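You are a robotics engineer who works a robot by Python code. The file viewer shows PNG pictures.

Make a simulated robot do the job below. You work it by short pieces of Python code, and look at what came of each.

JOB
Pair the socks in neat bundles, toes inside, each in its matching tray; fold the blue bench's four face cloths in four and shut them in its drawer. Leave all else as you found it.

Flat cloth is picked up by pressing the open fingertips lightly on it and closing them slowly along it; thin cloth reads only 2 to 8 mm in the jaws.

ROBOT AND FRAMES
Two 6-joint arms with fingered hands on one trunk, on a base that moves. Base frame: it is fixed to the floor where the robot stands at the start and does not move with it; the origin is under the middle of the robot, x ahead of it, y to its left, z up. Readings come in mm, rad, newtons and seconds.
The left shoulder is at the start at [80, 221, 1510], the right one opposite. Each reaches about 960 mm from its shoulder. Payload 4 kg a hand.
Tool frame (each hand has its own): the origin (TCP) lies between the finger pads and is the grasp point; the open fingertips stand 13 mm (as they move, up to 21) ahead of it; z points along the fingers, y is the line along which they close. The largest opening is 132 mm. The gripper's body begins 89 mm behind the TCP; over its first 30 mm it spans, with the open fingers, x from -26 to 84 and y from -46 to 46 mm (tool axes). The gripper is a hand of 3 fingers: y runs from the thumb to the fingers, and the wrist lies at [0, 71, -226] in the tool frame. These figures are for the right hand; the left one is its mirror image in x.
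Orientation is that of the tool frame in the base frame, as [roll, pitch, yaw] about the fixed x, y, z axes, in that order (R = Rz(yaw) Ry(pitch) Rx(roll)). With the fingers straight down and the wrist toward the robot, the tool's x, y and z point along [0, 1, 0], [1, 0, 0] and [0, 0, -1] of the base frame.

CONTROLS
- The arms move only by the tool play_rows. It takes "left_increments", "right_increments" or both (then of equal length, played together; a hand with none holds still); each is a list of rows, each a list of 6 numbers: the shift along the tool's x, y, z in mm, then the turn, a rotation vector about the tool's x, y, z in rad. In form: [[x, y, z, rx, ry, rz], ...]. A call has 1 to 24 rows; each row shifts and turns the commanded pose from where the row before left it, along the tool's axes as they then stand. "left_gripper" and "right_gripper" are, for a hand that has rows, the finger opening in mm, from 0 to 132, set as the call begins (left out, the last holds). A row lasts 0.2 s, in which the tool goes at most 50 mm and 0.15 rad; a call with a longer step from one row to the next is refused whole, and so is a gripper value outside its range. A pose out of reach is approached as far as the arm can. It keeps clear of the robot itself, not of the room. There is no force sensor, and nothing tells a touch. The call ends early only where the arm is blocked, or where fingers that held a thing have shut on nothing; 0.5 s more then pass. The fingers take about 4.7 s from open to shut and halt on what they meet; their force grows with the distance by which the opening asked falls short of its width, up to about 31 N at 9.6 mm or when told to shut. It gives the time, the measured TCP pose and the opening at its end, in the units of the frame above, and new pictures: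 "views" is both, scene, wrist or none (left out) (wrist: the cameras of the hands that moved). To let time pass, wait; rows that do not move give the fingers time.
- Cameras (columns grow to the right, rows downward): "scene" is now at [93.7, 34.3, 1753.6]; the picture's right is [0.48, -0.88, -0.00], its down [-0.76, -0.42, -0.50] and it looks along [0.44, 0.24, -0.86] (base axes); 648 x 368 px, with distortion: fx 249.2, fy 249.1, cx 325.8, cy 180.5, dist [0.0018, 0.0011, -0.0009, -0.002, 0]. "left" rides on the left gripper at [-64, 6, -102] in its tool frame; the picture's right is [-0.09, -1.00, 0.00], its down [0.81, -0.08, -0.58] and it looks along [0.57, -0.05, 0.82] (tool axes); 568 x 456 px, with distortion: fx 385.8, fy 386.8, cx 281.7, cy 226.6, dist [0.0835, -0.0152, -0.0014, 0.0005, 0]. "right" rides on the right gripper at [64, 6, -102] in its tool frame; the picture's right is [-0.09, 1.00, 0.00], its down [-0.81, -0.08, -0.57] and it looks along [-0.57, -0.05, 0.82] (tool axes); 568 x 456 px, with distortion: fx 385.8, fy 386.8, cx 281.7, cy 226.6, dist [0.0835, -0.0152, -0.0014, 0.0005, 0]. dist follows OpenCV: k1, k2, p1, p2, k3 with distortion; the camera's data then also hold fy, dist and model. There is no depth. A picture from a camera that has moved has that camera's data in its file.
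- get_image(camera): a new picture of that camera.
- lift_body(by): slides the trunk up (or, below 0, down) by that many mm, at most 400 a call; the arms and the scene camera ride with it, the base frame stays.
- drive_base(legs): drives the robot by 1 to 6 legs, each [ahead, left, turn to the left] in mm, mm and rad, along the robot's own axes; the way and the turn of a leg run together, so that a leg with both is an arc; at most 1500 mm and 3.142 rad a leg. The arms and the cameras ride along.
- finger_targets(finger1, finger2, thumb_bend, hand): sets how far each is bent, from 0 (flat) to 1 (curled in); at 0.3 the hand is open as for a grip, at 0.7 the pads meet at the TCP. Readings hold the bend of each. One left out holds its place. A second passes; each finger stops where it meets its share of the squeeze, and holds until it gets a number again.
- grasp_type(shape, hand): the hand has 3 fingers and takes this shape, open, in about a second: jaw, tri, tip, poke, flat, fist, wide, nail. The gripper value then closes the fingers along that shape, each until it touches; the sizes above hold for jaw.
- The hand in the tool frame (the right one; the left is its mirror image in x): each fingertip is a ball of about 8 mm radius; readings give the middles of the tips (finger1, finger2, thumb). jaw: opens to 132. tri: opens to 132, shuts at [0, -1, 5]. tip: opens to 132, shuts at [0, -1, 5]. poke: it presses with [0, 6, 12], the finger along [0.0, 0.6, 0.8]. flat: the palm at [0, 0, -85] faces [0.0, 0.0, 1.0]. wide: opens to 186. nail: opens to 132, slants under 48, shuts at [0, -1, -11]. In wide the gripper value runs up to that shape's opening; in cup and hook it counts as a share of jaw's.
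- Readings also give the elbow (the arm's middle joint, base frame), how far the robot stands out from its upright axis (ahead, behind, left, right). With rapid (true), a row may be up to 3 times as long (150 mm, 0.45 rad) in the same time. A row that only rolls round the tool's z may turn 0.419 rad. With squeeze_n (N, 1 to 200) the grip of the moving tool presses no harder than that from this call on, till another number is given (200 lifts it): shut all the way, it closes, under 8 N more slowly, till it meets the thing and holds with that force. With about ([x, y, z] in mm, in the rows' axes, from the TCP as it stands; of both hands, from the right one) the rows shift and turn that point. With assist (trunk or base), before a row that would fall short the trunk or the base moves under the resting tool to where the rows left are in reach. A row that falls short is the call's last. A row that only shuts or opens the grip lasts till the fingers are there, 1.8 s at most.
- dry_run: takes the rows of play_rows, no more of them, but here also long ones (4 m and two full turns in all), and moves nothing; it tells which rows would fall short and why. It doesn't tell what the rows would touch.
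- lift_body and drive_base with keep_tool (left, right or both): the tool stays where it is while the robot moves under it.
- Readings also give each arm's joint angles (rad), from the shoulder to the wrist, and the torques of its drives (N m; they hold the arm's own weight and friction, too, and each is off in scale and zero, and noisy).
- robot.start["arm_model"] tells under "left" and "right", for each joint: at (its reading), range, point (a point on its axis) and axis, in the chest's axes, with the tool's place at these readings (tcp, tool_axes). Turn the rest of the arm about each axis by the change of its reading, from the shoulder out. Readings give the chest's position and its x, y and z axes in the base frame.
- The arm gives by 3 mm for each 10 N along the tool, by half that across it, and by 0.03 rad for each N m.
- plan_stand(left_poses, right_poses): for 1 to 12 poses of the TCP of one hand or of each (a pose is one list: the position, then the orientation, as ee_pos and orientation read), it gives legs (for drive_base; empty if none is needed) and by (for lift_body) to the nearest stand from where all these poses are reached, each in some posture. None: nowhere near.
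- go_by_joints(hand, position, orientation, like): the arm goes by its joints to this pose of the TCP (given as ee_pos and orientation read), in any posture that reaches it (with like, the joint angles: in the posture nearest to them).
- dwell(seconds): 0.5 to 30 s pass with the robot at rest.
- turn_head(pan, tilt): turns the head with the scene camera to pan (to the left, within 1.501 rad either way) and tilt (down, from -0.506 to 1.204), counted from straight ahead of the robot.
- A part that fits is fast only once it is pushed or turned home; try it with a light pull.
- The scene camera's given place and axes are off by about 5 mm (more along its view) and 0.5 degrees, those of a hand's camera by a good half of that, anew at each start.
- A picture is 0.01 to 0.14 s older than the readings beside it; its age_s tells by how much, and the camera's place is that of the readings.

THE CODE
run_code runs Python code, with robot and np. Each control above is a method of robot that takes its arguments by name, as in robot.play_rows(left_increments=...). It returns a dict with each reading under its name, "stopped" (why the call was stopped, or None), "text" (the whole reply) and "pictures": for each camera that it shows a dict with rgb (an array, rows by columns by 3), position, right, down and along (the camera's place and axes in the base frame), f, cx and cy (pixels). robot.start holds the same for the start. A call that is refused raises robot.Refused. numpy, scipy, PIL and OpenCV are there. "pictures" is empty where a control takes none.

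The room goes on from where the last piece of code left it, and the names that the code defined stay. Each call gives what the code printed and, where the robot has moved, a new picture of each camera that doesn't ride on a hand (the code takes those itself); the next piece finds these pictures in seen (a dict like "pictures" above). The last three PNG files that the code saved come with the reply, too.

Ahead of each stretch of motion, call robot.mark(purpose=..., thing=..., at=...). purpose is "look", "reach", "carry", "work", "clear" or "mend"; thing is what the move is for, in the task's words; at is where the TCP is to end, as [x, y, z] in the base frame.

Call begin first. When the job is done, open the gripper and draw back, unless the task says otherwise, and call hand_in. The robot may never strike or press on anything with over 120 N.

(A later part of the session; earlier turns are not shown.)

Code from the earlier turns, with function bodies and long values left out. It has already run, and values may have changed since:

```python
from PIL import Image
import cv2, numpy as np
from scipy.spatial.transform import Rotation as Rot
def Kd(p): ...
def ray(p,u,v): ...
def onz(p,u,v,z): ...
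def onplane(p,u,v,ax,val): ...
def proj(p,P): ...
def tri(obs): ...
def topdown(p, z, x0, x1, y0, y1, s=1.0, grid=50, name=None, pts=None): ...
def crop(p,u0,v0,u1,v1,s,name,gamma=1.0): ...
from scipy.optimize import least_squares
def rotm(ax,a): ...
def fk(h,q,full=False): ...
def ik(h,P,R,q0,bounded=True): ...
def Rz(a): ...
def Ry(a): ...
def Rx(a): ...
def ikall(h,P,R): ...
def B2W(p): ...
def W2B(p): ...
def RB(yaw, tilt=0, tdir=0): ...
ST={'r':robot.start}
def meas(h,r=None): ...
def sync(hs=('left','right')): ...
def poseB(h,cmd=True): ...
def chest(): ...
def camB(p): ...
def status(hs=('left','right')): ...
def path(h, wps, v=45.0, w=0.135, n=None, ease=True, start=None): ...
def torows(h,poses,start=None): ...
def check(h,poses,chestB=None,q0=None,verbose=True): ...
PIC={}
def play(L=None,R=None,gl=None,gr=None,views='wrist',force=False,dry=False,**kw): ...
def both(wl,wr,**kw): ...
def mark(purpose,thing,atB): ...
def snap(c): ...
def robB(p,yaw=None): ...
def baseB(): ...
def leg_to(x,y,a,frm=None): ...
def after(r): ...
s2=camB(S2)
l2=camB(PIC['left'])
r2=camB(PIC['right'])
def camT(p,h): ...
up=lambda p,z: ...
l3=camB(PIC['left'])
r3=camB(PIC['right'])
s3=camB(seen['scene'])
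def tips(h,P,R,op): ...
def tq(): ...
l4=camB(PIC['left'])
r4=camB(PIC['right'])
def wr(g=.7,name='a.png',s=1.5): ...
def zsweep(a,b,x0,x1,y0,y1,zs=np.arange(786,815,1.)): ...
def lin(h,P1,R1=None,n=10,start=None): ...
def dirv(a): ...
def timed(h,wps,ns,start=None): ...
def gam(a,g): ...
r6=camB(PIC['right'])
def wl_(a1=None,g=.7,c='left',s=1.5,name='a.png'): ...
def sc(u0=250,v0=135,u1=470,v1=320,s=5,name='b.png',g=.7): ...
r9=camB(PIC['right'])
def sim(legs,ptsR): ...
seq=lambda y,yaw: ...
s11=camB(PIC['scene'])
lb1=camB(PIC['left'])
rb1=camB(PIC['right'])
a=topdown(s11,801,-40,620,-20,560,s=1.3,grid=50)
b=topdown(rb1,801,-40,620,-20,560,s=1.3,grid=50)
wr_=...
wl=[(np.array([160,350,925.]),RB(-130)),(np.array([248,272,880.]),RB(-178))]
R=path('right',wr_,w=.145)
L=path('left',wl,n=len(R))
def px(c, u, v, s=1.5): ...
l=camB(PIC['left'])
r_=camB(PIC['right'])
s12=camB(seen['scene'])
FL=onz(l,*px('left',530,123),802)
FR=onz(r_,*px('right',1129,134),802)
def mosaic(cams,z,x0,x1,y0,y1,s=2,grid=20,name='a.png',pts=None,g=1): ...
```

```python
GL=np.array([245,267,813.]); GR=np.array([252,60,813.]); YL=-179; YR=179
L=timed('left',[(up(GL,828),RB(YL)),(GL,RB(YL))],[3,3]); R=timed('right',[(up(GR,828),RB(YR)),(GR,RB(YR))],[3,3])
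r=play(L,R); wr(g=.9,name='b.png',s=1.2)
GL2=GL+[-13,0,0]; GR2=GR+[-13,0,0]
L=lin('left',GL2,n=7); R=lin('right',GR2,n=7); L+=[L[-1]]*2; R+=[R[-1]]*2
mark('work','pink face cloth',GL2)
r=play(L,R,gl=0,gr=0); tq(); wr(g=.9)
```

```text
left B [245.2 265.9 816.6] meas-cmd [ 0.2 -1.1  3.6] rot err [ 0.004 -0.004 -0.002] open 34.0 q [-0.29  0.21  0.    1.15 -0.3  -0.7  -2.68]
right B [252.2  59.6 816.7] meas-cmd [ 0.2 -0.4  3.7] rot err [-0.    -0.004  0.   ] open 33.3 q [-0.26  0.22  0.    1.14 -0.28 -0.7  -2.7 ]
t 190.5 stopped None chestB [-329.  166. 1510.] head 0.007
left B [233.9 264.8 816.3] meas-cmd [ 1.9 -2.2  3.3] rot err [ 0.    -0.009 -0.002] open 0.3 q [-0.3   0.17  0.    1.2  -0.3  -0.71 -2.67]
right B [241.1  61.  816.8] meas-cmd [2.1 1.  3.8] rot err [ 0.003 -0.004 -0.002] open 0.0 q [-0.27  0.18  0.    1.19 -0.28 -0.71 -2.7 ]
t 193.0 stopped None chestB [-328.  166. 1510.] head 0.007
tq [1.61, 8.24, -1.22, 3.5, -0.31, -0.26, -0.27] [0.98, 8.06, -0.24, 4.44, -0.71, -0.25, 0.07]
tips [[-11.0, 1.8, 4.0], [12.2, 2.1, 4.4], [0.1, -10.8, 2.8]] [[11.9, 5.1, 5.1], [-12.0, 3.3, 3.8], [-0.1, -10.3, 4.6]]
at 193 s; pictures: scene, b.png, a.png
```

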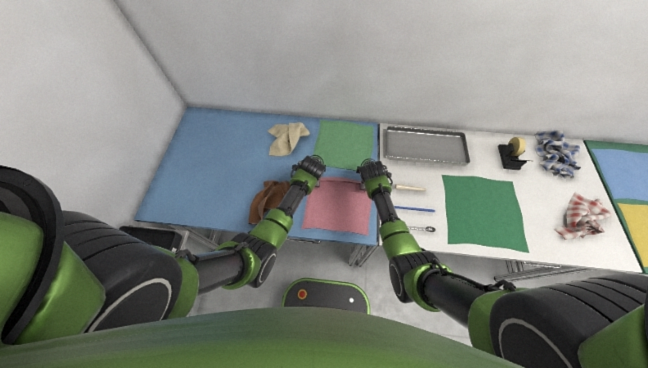

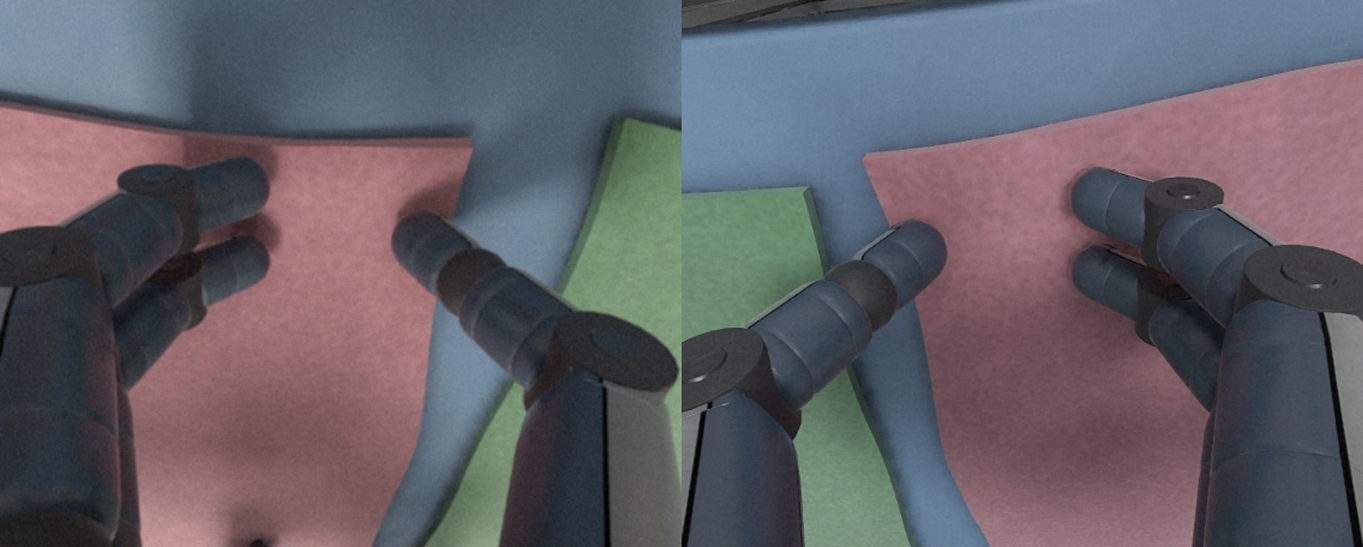

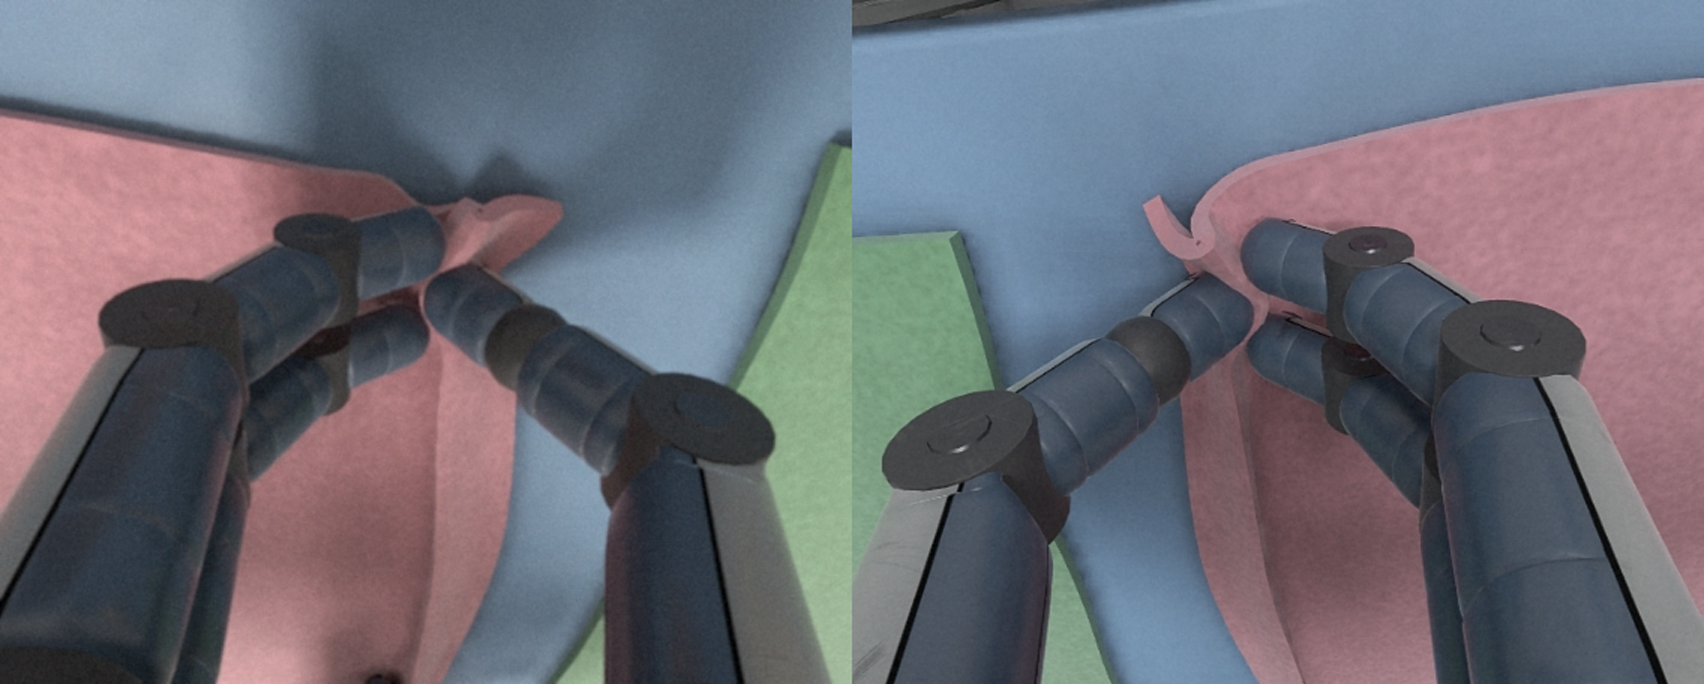

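```python
def arcw(x,y,z,yaw,t): return (np.array([x,y,z],float),RB(yaw,t,0))
wl=[arcw(220,267,848,YL,4),arcw(188,268,882,YL,9),arcw(146,269,894,YL,15)]
wr_=[arcw(227,60,848,YR,4),arcw(195,59,882,YR,9),arcw(153,58,894,YR,15)]
L=timed('left',wl,[2,2,2]); R=timed('right',wr_,[2,2,2])
r=play(L,R); wr(g=.9); sc(240,110,440,260,5,g=.9);
```

```text
left B [145.8 266.9 895.4] meas-cmd [-0.2 -2.1  1.4] rot err [-0.003  0.002 -0.008] open 0.3 q [-0.42 -0.23  0.    1.79 -0.53 -0.72 -2.46]
right B [153.   59.6 895.9] meas-cmd [-0.   1.6  1.9] rot err [ 0.    -0.002  0.001] open 0.0 q [-0.39 -0.22  0.    1.78 -0.52 -0.71 -2.48]
t 194.9 stopped None chestB [-328.  166. 1510.] head 0.007
at 195 s; pictures: scene, a.png, b.png
```

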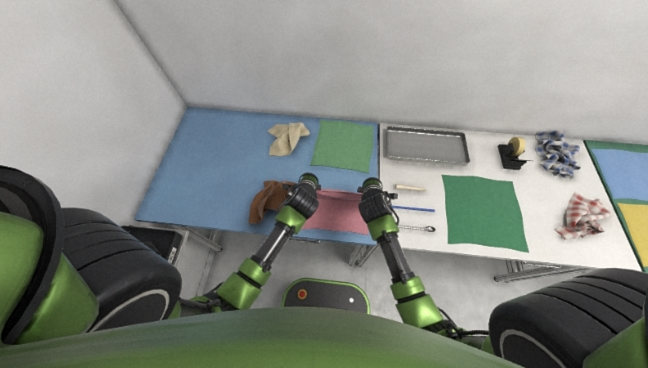

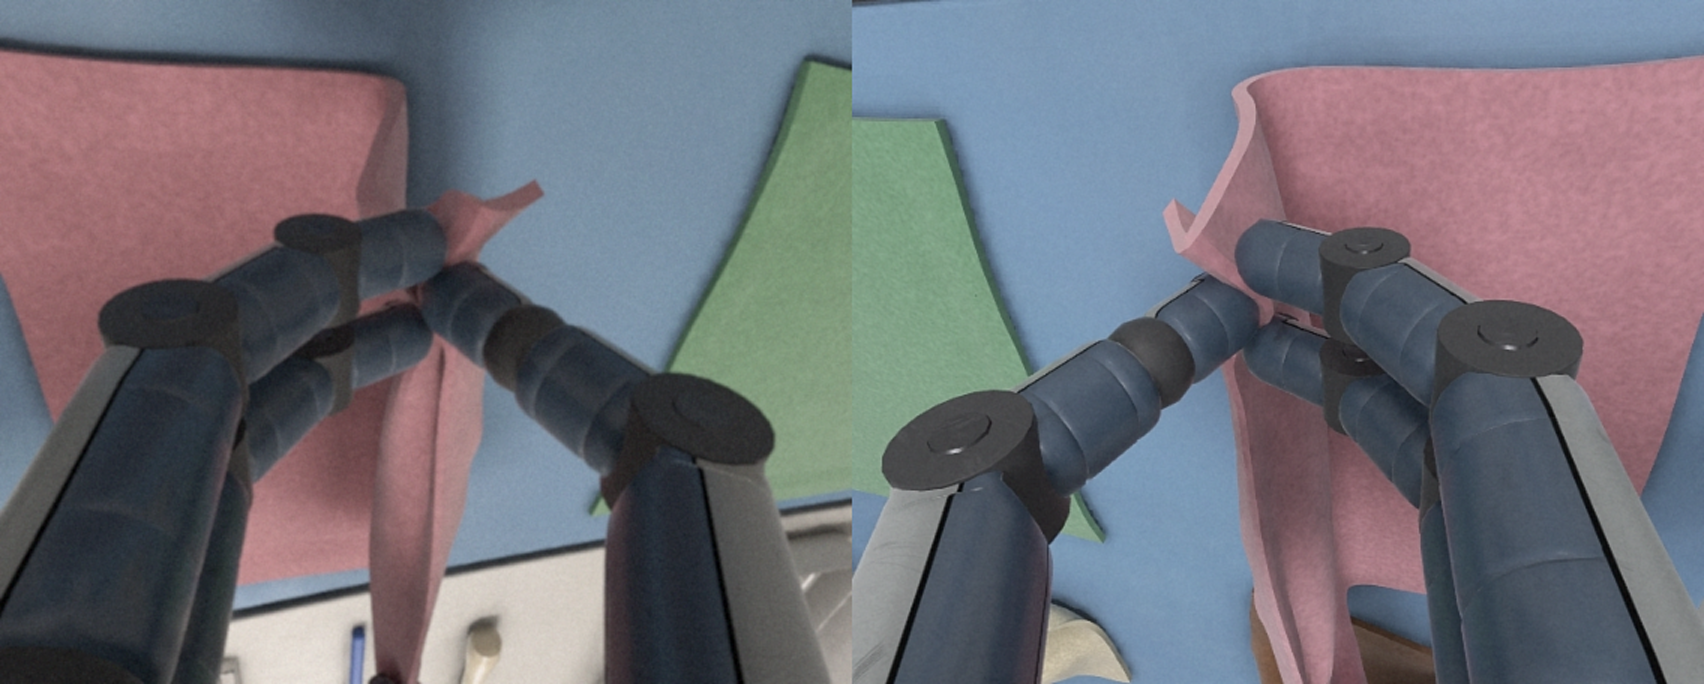

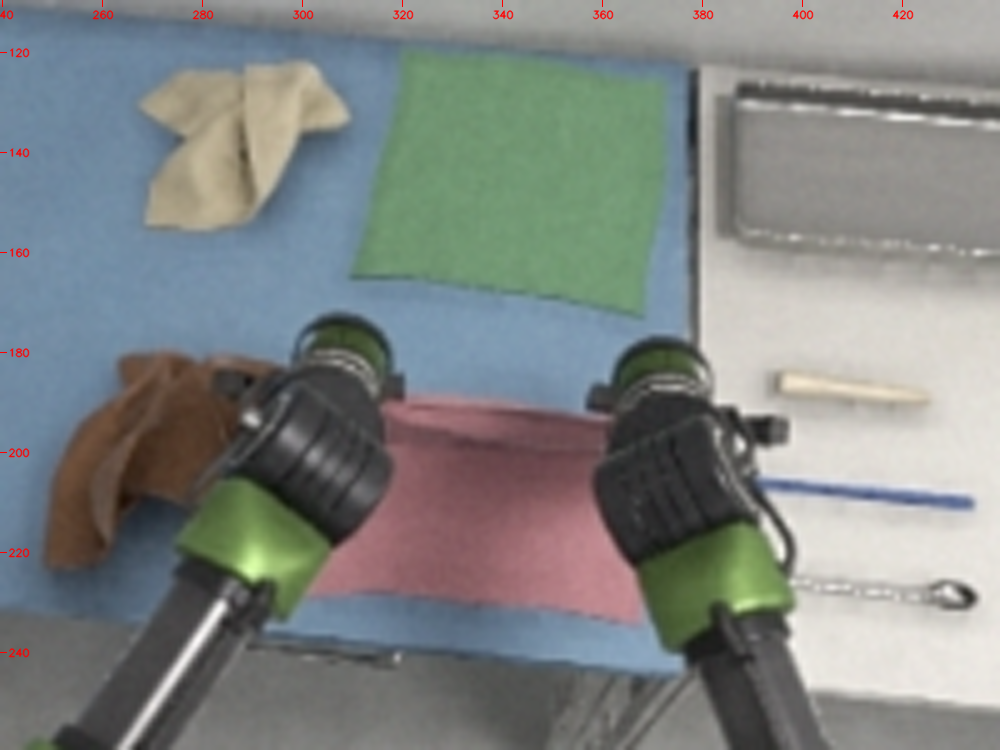

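```python
wl=[arcw(110,268.5,878,YL,20),arcw(84,268.5,849,YL,25),arcw(72,268.5,826,YL,28)]
wr_=[arcw(117,58,878,YR,20),arcw(91,58,849,YR,25),arcw(79,58,826,YR,28)]
L=timed('left',wl,[2,2,2]); R=timed('right',wr_,[2,2,2])
r=play(L,R); wr(g=.9)
```

```text
left B [ 71.6 266.4 827.4] meas-cmd [-0.4 -2.1  1.4] rot err [ 0.002 -0.002 -0.008] open 0.3 q [-0.67 -0.4   0.    1.61 -1.42 -0.62 -1.47]
right B [ 78.5  59.4 827.5] meas-cmd [-0.5  1.4  1.5] rot err [-0.002 -0.002  0.003] open 0.0 q [-0.62 -0.4   0.    1.61 -1.42 -0.59 -1.48]
t 196.7 stopped None chestB [-329.  166. 1510.] head 0.007
at 197 s; pictures: scene, a.png
```

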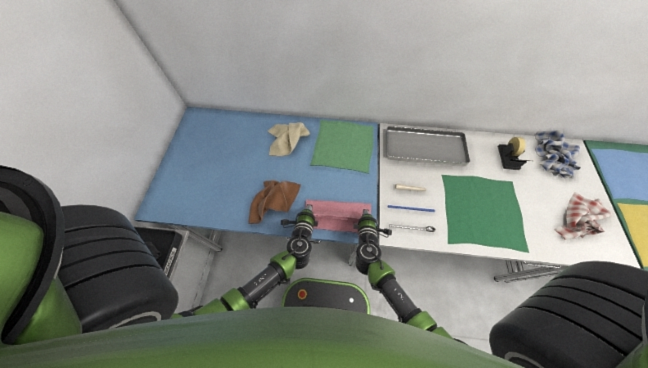

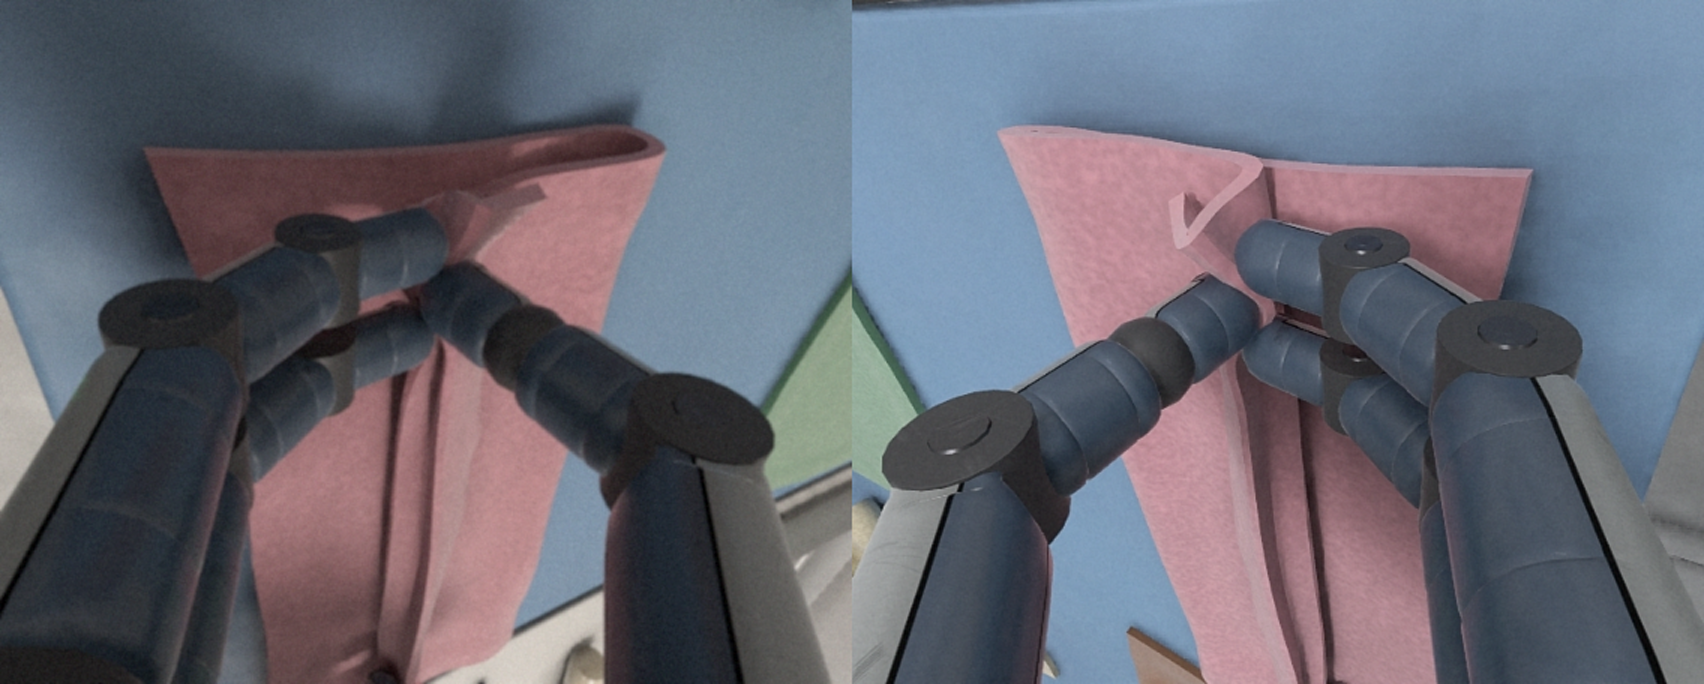

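```python
l=camB(PIC['left']); r_=camB(PIC['right'])
print('L fold',onz(l,*px('left',665,148),807),'near',onz(l,*px('left',146,152),802))
print('R fold',onz(r_,*px('right',999,133),807),'near',onz(r_,*px('right',1531,177),802))
print('L fold side',onplane(l,*px('left',625,124),1,292),onplane(l,*px('left',625,160),1,292))
```

```text
L fold [154.366 287.412 807.   ] near [ 27.53  292.247 802.   ]
R fold [172.377  34.32  807.   ] near [ 36.358  37.784 802.   ]
L fold side [145.003 292.    799.666] [122.638 292.    822.988]
at 197 s; pictures: none, as the robot has not moved
```

```python
L=timed('left',[arcw(72,268,823,YL,28)],[2]); R=timed('right',[arcw(68,59,823,YR,28)],[2])
r=play(L,R,views=None)
mark('clear','pink face cloth',(20,270,880))
L=timed('left',[arcw(71,268,823.5,YL,28),arcw(58,268,832,YL,28),arcw(30,272,870,YL,20),arcw(45,280,895,-170,8)],[2,3,3,3])
R=timed('right',[arcw(67,59,823.5,YR,28),arcw(54,59,832,YR,28),arcw(26,55,870,YR,20),arcw(45,40,895,172,8)],[2,3,3,3])
r=play(L,R,gl=34,gr=34); wr(g=.9); s=sc(240,110,440,260,5,g=.9);
```

```text
left B [ 71.8 266.3 824.7] meas-cmd [-0.2 -1.7  1.7] rot err [ 0.002 -0.002 -0.01 ] open 0.3 q [-0.67 -0.4   0.    1.6  -1.42 -0.62 -1.46]
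right B [ 68.   59.7 824.8] meas-cmd [-0.   0.7  1.8] rot err [-0.    -0.004  0.004] open 0.0 q [-0.66 -0.42  0.    1.61 -1.44 -0.62 -1.44]
t 197.6 stopped None chestB [-329.  166. 1510.] head 0.007
left B [ 44.3 279.8 895.8] meas-cmd [-0.7 -0.2  0.8] rot err [ 0.001 -0.002 -0.009] open 34.3 q [-0.56 -0.41  0.    1.97 -0.62 -0.95 -2.21]
right B [ 44.3  40.1 895.4] meas-cmd [-0.7  0.1  0.4] rot err [-0.003 -0.001  0.001] open 34.0 q [-0.5  -0.44  0.    1.99 -0.58 -0.91 -2.28]
t 201.1 stopped None chestB [-328.  166. 1510.] head 0.007
at 201 s; pictures: scene, a.png, b.png
```

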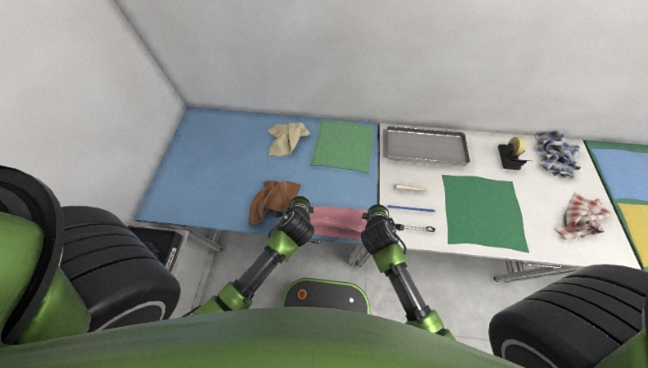

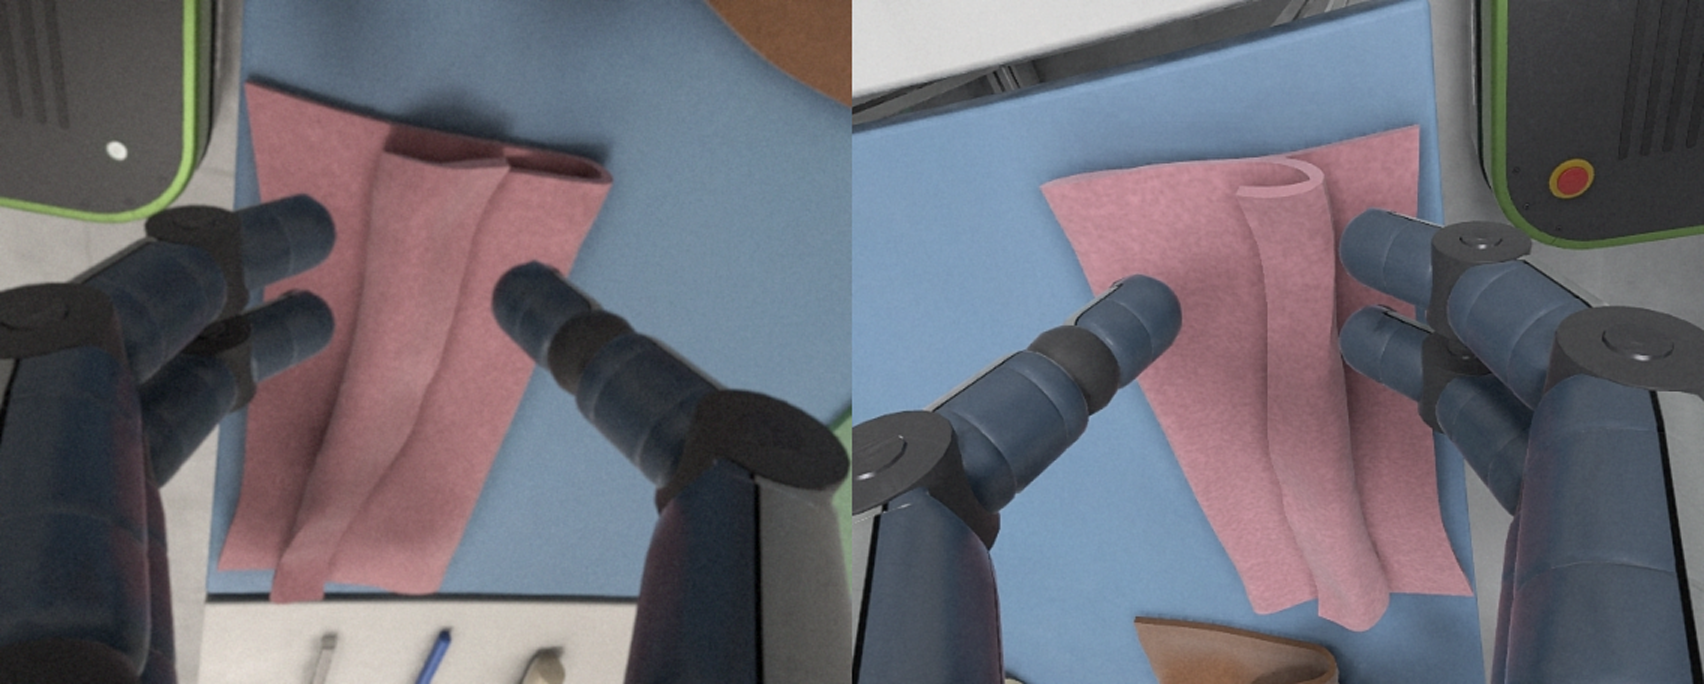

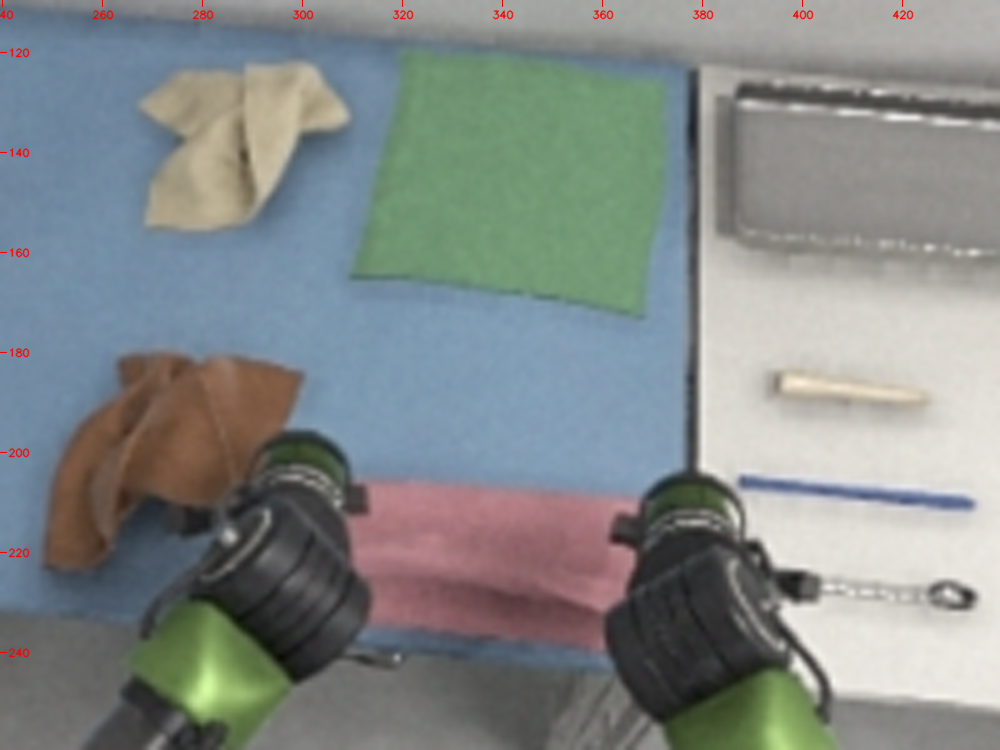

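```python
l=camB(PIC['left']); r_=camB(PIC['right'])
print('hem L corner',tri([(l,*px('left',508,163)),(r_,*px('right',1319,612))]))
print('hem R corner',tri([(l,*px('left',322,600)),(r_,*px('right',1238,196))]))
print('near L',tri([(l,*px('left',247,83)),(r_,*px('right',1472,597))]))
print('near R',tri([(l,*px('left',220,569)),(r_,*px('right',1419,126))]))
print('fold L',tri([(l,*px('left',612,180)),(r_,*px('right',1256,612))]))
print('fold R',tri([(l,*px('left',438,591)),(r_,*px('right',1041,188))]))
mosaic([l,r_,s],810,-30,190,0,330,s=1.8)
```

```text
hem L corner (array([ 84.895, 288.865, 818.55 ]), [array([6.6, 2.4]), array([ 3.8, -1.3])])
hem R corner (array([ 64.626,  41.267, 822.908]), [array([2.6, 0.8]), array([ 4.3, -1.2])])
near L (array([  2.966, 291.494, 808.362]), [array([5.4, 1.3]), array([3. , 0.2])])
near R (array([  8.934,  37.316, 802.563]), [array([1., 0.]), array([ 1.5, -0.3])])
fold L (array([122.455, 290.147, 817.642]), [array([6.5, 2.6]), array([ 3.6, -2. ])])
fold R (array([135.382,  30.841, 811.744]), [array([2.6, 1.7]), array([ 5.1, -1.7])])
at 201 s; pictures: a.png
```

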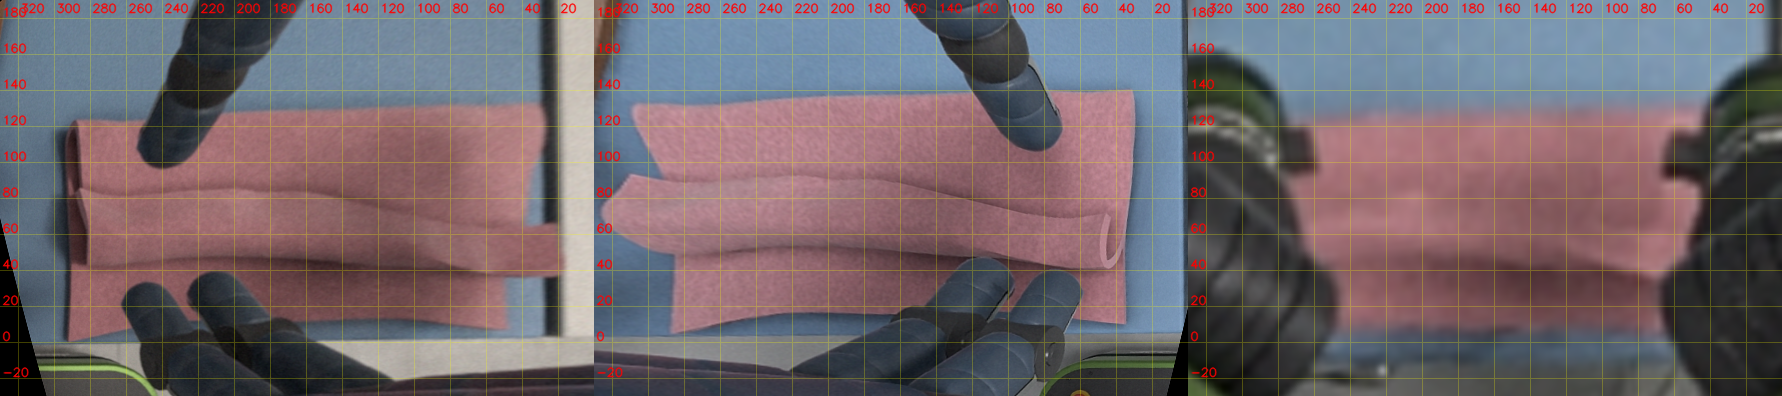

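```python
lA,rA=l,r_
# (camera kind, camera, u, v) lists per point; flag: lies flat on the bench (top of one layer)
OBS=[([('l',lA,*px('left',247,83)),('r',rA,*px('right',1472,597))],1),
([('l',lA,*px('left',220,569)),('r',rA,*px('right',1419,126))],1),
([('l',lA,*px('left',508,163)),('r',rA,*px('right',1319,612))],0),
([('l',lA,*px('left',322,600)),('r',rA,*px('right',1238,196))],0),
([('l',lb1,209,273),('r',rA,*px('right',1136,619))],1),
([('l',l2,440.5,342),('l',l3,333,246.3),('l',l4,329,335.5)],1),
([('r',r3,416,76.5),('r',r4,(1616-852)/1.5-.17,191/1.5),('s',s2,380,219)],1),
([('r',r2,345.5,58.3),('s',s2,425.7,276.5)],1),
([('r',r2,406.3,292.5),('s',s2,418.2,340)],1),
([('r',r3,433,318),('s',s2,357.5,252)],1),
([('l',l3,483,39.5),('s',s2,300.2,183.2)],0),
([('l',l3,333,246.3),('s',s2,314.3,162.3)],1),
([('r',rb1,135,293),('s',s11,302.5,231.5)],1),
([('l',lb1,183,349),('s',s11,309.8,164.7)],1),
([('l',lb1,209,273),('s',s,300.3,184)],1),
([('l',lb1,552,22),('s',s,248.3,222.5)],1),
([('r',r6,239,337),('r',r9,322,342),('s',s3,294.5,283)],0)]
def corr(p,d):
    M=np.array([p['right'],p['down'],p['along']]).T; M2=M@Rot.from_rotvec(d[:3]).as_matrix(); q=dict(p)
    q['position']=np.array(p['position'])+M@d[3:]; q['right'],q['down'],q['along']=M2.T; return q
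def calib():
    X0=[tri([o[1:] for o in ob])[0] for ob,_ in OBS]
    def f(x):
        D={'l':x[0:6],'r':x[6:12],'s':x[12:18]}; res=[]
        for k,sg in (('l',.55),('r',.55),('s',1)): res+=list(D[k][:3]/(np.radians(.5)*sg))+list(D[k][3:]/(5*sg))
        res.append((x[18]-802)/1.5)
        for i,(ob,fl) in enumerate(OBS):
            X=x[19+3*i:22+3*i]
            for k,p,u,v in ob: res+=list((proj(corr(p,D[k]),X)[0]-[u,v])/(0.5 if k=='s' else 1.0))
            if fl: res.append((X[2]-x[18])/1.0)
        return np.array(res)
    s_=least_squares(f,np.r_[np.zeros(18),802,np.ravel(X0)],x_scale=np.r_[np.tile([.005]*3+[3]*3,3),1,np.ones(3*len(X0))])
    print('rms',np.sqrt(np.mean(s_.fun**2)),'z',s_.x[18],'max',np.abs(s_.fun).max()); return {'l':s_.x[:6],'r':s_.x[6:12],'s':s_.x[12:18]}
CAL=calib(); print({k:(np.degrees(v[:3]),v[3:]) for k,v in CAL.items()})
def cam(c): return corr(camB(PIC[c]),CAL[c[0]])
l=cam('left'); r_=cam('right'); s=cam('scene')
for n,a,b in [('hem L',(508,163),(1319,612)),('hem R',(322,600),(1238,196)),('near L',(247,83),(1472,597)),('near R',(220,569),(1419,126))]:
    print(n,tri([(l,*px('left',*a)),(r_,*px('right',*b))]))
crop(l,140,40,440,200,4,'a.png'); crop(r_,110,70,400,200,4,'b.png')
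```

```text
rms 0.5021285787512567 z 801.9809739110725 max 1.2455805588415387
{'l': (array([-0.255, -0.115,  0.319]), array([ 1.525, -1.047, -2.178])), 'r': (array([ 0.164,  0.052, -0.202]), array([ 3.137, -2.244,  0.527])), 's': (array([-0.048,  0.125, -0.451]), array([-0.412, -0.623,  0.218]))}
hem L (array([ 84.25 , 289.301, 815.493]), [array([0.4, 0.2]), array([ 0.2, -0.1])])
hem R (array([ 62.72 ,  39.407, 822.727]), [array([0.3, 0.1]), array([ 0.5, -0.2])])
near L (array([  1.217, 291.801, 803.833]), [array([-0.1, -0. ]), array([-0., -0.])])
near R (array([  7.013,  35.178, 802.28 ]), [array([-0.6,  0. ]), array([-1.1,  0.2])])
at 201 s; pictures: a.png, b.png
```

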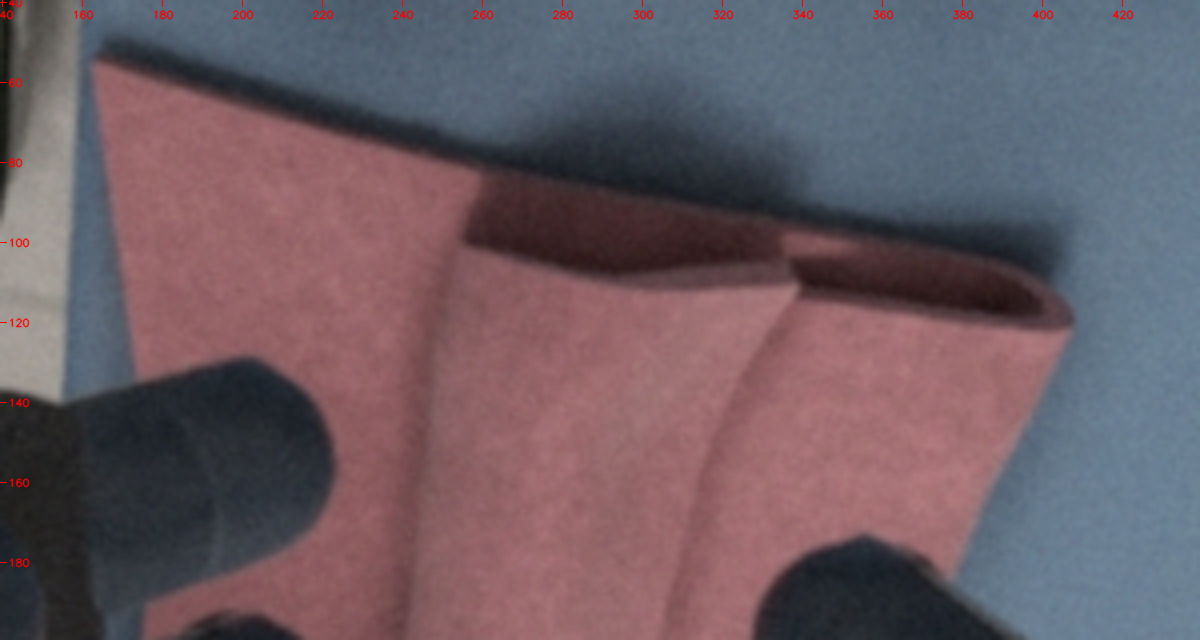

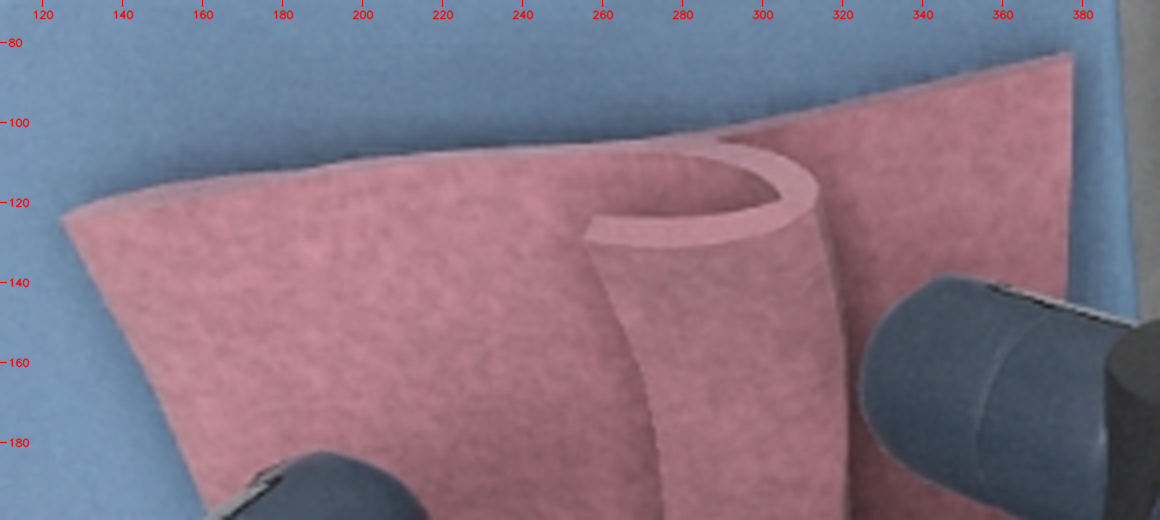

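```python
def thumb_pose(p,R,op): return (np.array(p,float)-R@np.array([0,-(op/2+9),4.]),R)
def brush(y,yaw,x0,op=66):
    Rb=RB(yaw,10,180)
    return [thumb_pose((x0+4,y,850),Rb,op),thumb_pose((x0,y,820),Rb,op),thumb_pose((x0-28,y,817.5),Rb,op),thumb_pose((28,y,817.5),Rb,op),thumb_pose((26,y,850),Rb,op)]
wl=brush(245,-175,99); wr_=brush(100,175,92)
L=timed('left',wl[:2],[5,3]); R=timed('right',wr_[:2],[5,3])
play(L,R,dry=True); print(robot.dry_run(left_increments=torows('left',L),right_increments=torows('right',R))['text'][:100])
mark('mend','hem of the pink face cloth',wl[3][0])
r=play(L,R,gl=66,gr=66); wr(g=.9,name='b.png',s=1.2)
L=timed('left',wl[2:4],[3,4]); R=timed('right',wr_[2:4],[3,4])
r=play(L,R); wr(g=.9)
```

```text
check left n 8 err 0.0 margin 0.50 (j6) jump 0.07 qend [-0.5  -0.15  0.    1.63 -0.33 -1.06 -2.46]
 check right n 8 err 0.0 margin 0.55 (j6) jump 0.08 qend [-0.54 -0.15  0.    1.64 -0.36 -1.08 -2.41]
every row is in reach
left fingertips at the last pose, as now bent (base frame): [[689.0, 318.0, 83
left B [ 57.9 240.7 831.2] meas-cmd [-0.6 -0.6 -0. ] rot err [ 0.002 -0.004 -0.   ] open 65.3 q [-0.51 -0.16  0.    1.64 -0.34 -1.06 -2.45]
right B [ 50.7 103.9 831.5] meas-cmd [-0.8  0.3  0.3] rot err [-0.004  0.003  0.001] open 65.6 q [-0.55 -0.16  0.    1.64 -0.36 -1.09 -2.41]
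t 203.2 stopped None chestB [-328.  166. 1510.] head 0.007
left B [-13.2 241.1 828.9] meas-cmd [-0.7 -0.2  0.2] rot err [ 0.002 -0.001 -0.001] open 65.6 q [-0.64 -0.31  0.    1.76 -0.4  -1.09 -2.3 ]
right B [-14.  103.5 829.6] meas-cmd [-1.5 -0.2  0.9] rot err [-0.004  0.001  0.001] open 65.6 q [-0.68 -0.3   0.    1.76 -0.41 -1.11 -2.26]
t 205.2 stopped None chestB [-329.  166. 1510.] head 0.007
at 206 s; pictures: scene, b.png, a.png
```

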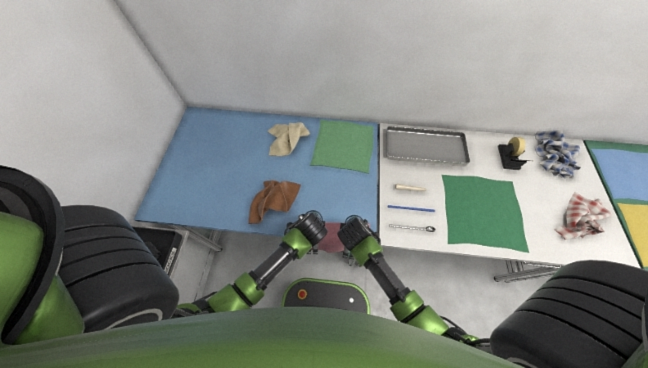

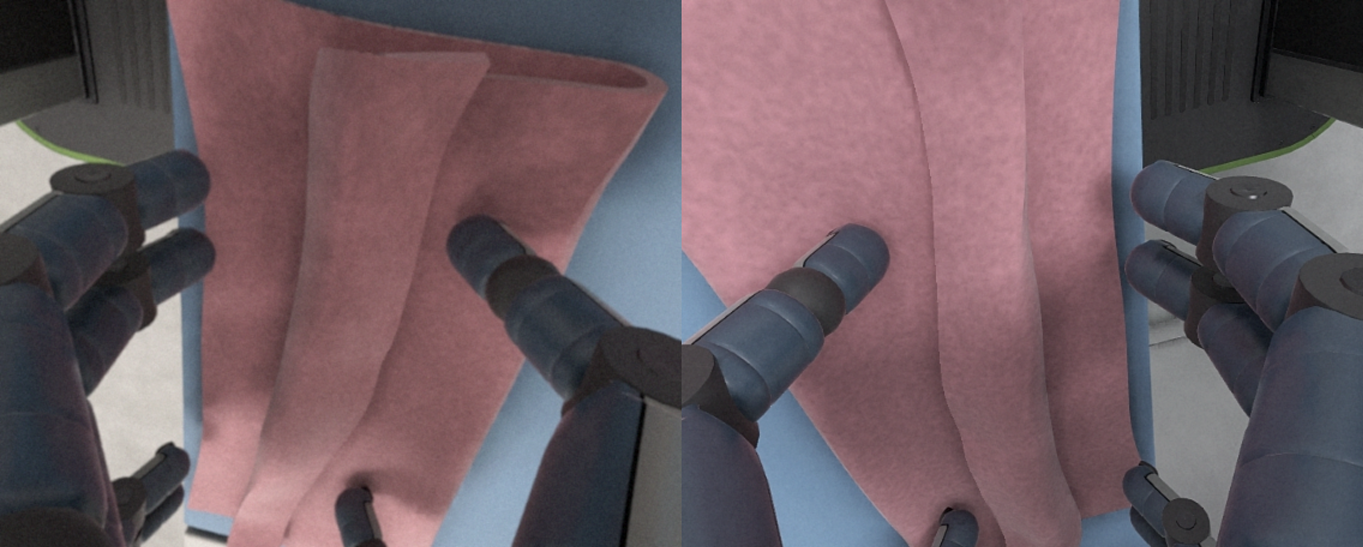

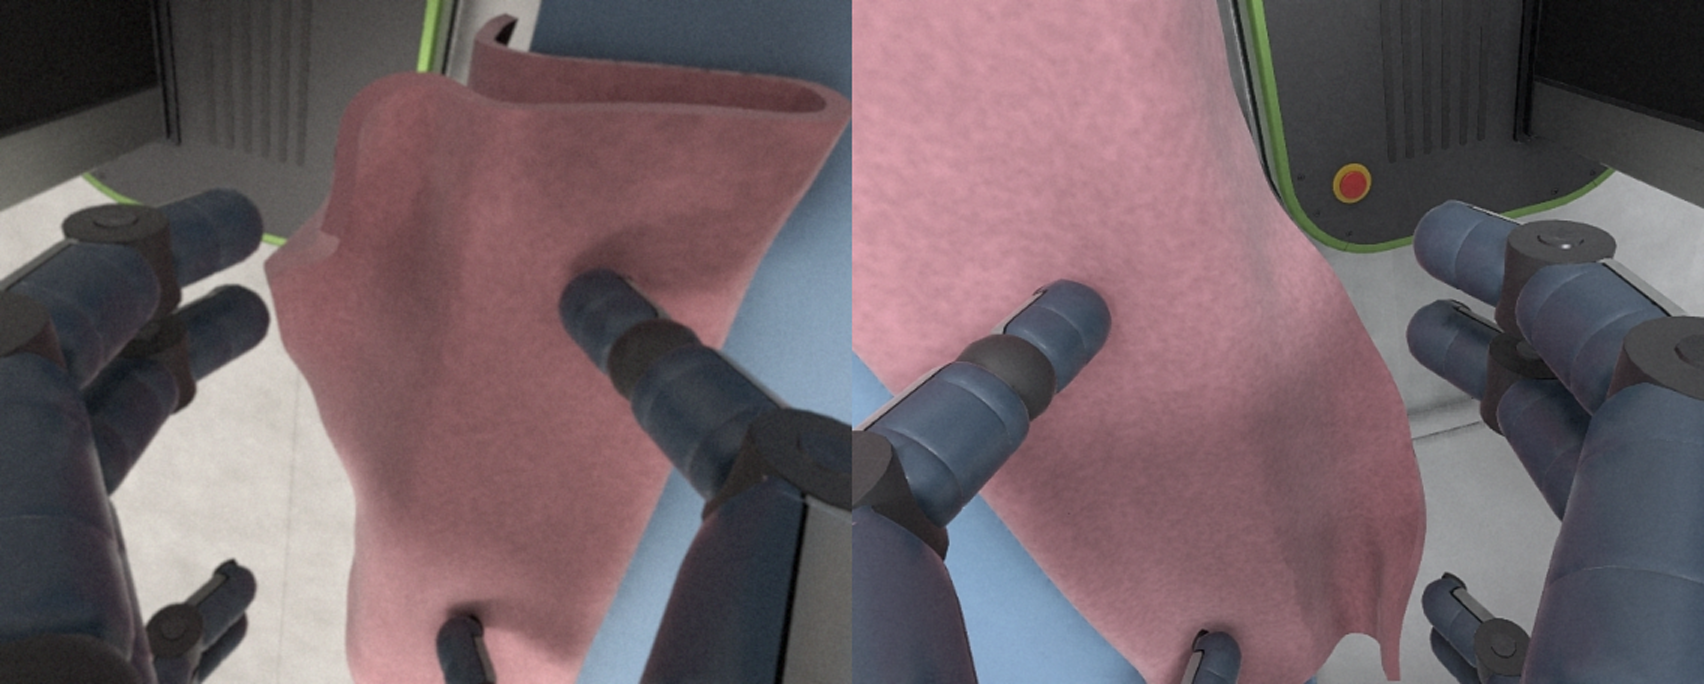

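```python
l=cam('left'); r_=cam('right'); s=snap('scene'); s=cam('scene')
print('fold L',onz(l,*px('left',850,105),808))
print('lower corner',onplane(l,*px('left',517,17),1,293),'upper corner',onplane(l,*px('left',337,240),1,280))
print('thumbs',[poseB(h,False)[0]+poseB(h,False)[1]@np.array(ST['r'][h+'_fingertips'][2]) for h in ('left','right')])
print('bench edge',onz(l,*px('left',540,3),799))
crop(s,270,190,410,270,8,'a.png')
```

```text
fold L [ 54.351 291.111 808.   ]
lower corner [ -7.301 293.    792.135] upper corner [-18.076 280.    882.076]
thumbs [array([ 26.728, 245.018, 817.248]), array([ 26.556,  99.99 , 818.56 ])]
bench edge [ -3.508 296.615 799.   ]
at 208 s; pictures: a.png
```

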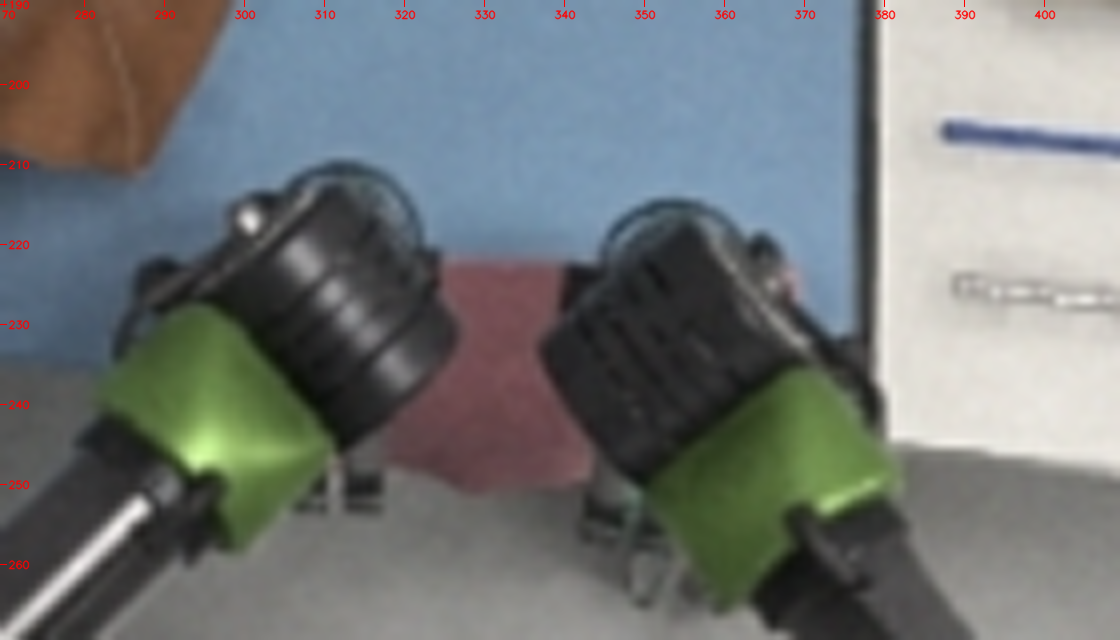

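```python
def back(y,yaw):
    Rb=RB(yaw,10,180)
    return [thumb_pose((28,y,814.5),Rb,66),thumb_pose((160,y,814.5),Rb,66)]
L=timed('left',back(245,-175),[1,8]); R=timed('right',back(100,175),[1,8])
mark('mend','pink face cloth',L[-1][0])
r=play(L,R); wr(g=.9)
```

```text
left B [118.8 241.3 826.6] meas-cmd [-0.7 -0.   0.9] rot err [ 0.002  0.001 -0.   ] open 66.0 q [-0.43 -0.01  0.    1.48 -0.3  -1.03 -2.54]
right B [118.8 103.  826.9] meas-cmd [-0.7 -0.6  1.2] rot err [-0.002  0.003 -0.   ] open 66.0 q [-0.45  0.    0.    1.47 -0.32 -1.04 -2.5 ]
t 210.5 stopped None chestB [-327.  166. 1510.] head 0.007
at 211 s; pictures: scene, a.png
```

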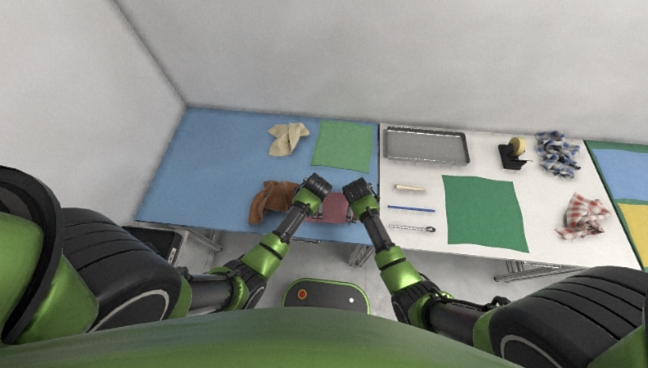

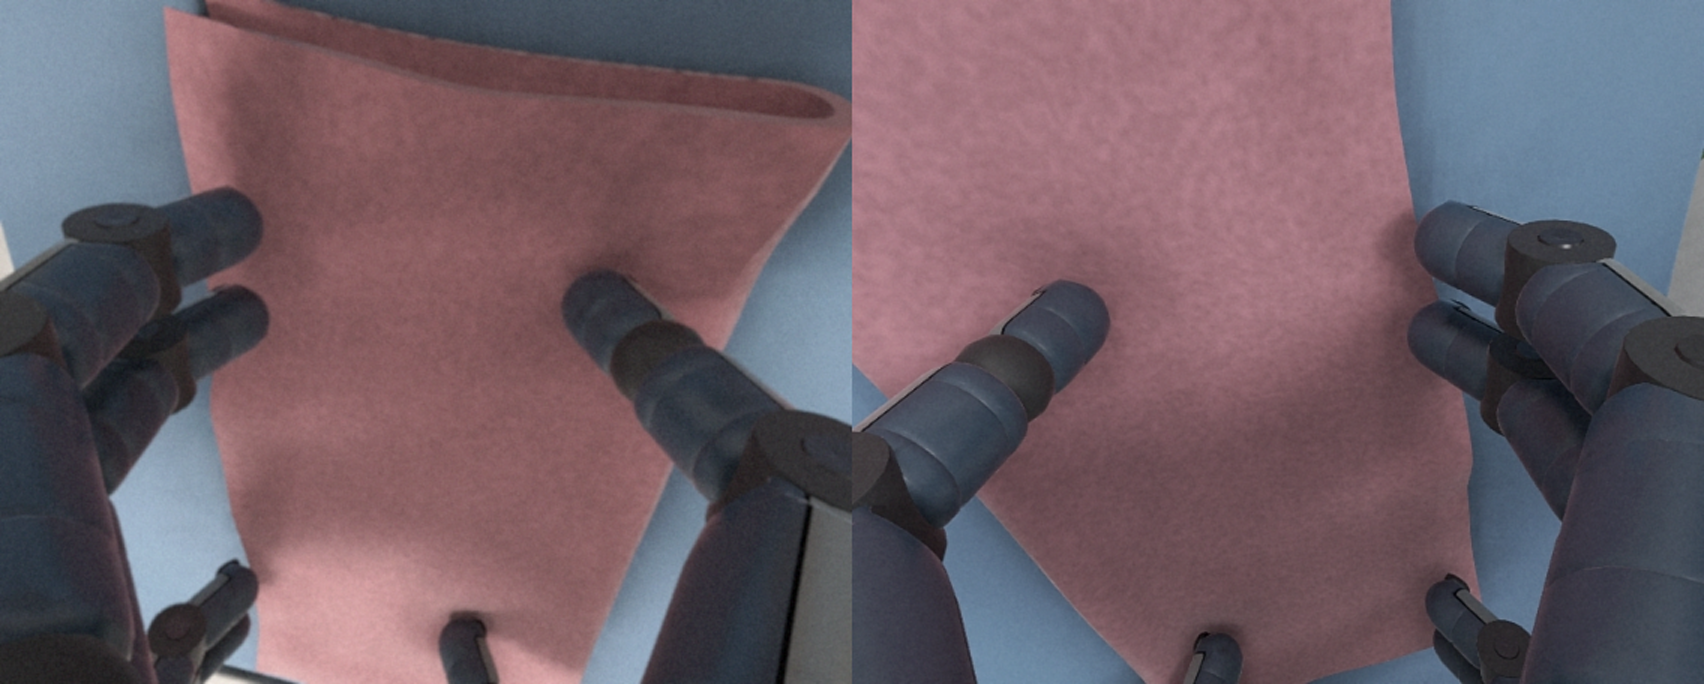

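```python
PL,RL=poseB('left'); PR,RR=poseB('right')
wl=[(PL+[0,0,45],RL),(np.array([260,262,950.]),RB(-177)),(np.array([440,268,1020.]),RB(-177))]
wr_=[(PR+[0,0,45],RR),(np.array([260,70,950.]),RB(177)),(np.array([434,60,1020.]),RB(177))]
L,R=both(wl,wr_); play(L,R,dry=True)
for h,y,yaw in (('left',268,-177),('right',60,177)): check(h,[(np.array([443,y,812.]),RB(yaw))],chestB=(-327,166,1370,0.4))
mark('reach','green face cloth',(440,268,815))
r=play(L,R,gl=34,gr=34); wr(g=.9,name='b.png',s=1)
s=snap('scene'); s=cam('scene'); sG=s; lG=cam('left'); rG=cam('right')
mosaic([s,lG,rG],803,0,600,0,330,s=1.6,grid=20)
```

```text
check left n 12 err 0.0 margin 0.16 (j6) jump 0.15 qend [-0.2   0.77  0.    0.84 -0.19 -0.94 -2.84]
 check right n 12 err 0.0 margin 0.16 (j6) jump 0.14 qend [-0.19  0.74  0.    0.91 -0.19 -0.97 -2.84]
 check left n 1 err 0.0 margin 0.27 (j6) jump 1.07 qend [-0.2   0.89  0.    0.41 -0.26 -0.64 -2.74]
 check right n 1 err 0.0 margin 0.24 (j6) jump 0.98 qend [-0.18  0.85  0.    0.49 -0.25 -0.67 -2.76]
left B [ 439.4  266.4 1019.8] meas-cmd [-0.6 -1.6 -0.2] rot err [ 0.005 -0.     0.002] open 33.7 q [-0.21  0.75  0.    0.89 -0.2  -0.97 -2.83]
right B [ 434.    60.2 1019.8] meas-cmd [-0.   0.2 -0.2] rot err [0.004 0.001 0.002] open 34.0 q [-0.19  0.72  0.    0.96 -0.18 -0.99 -2.85]
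t 213.9 stopped None chestB [-324.  166. 1510.] head 0.007
at 214 s; pictures: scene, b.png, a.png
```

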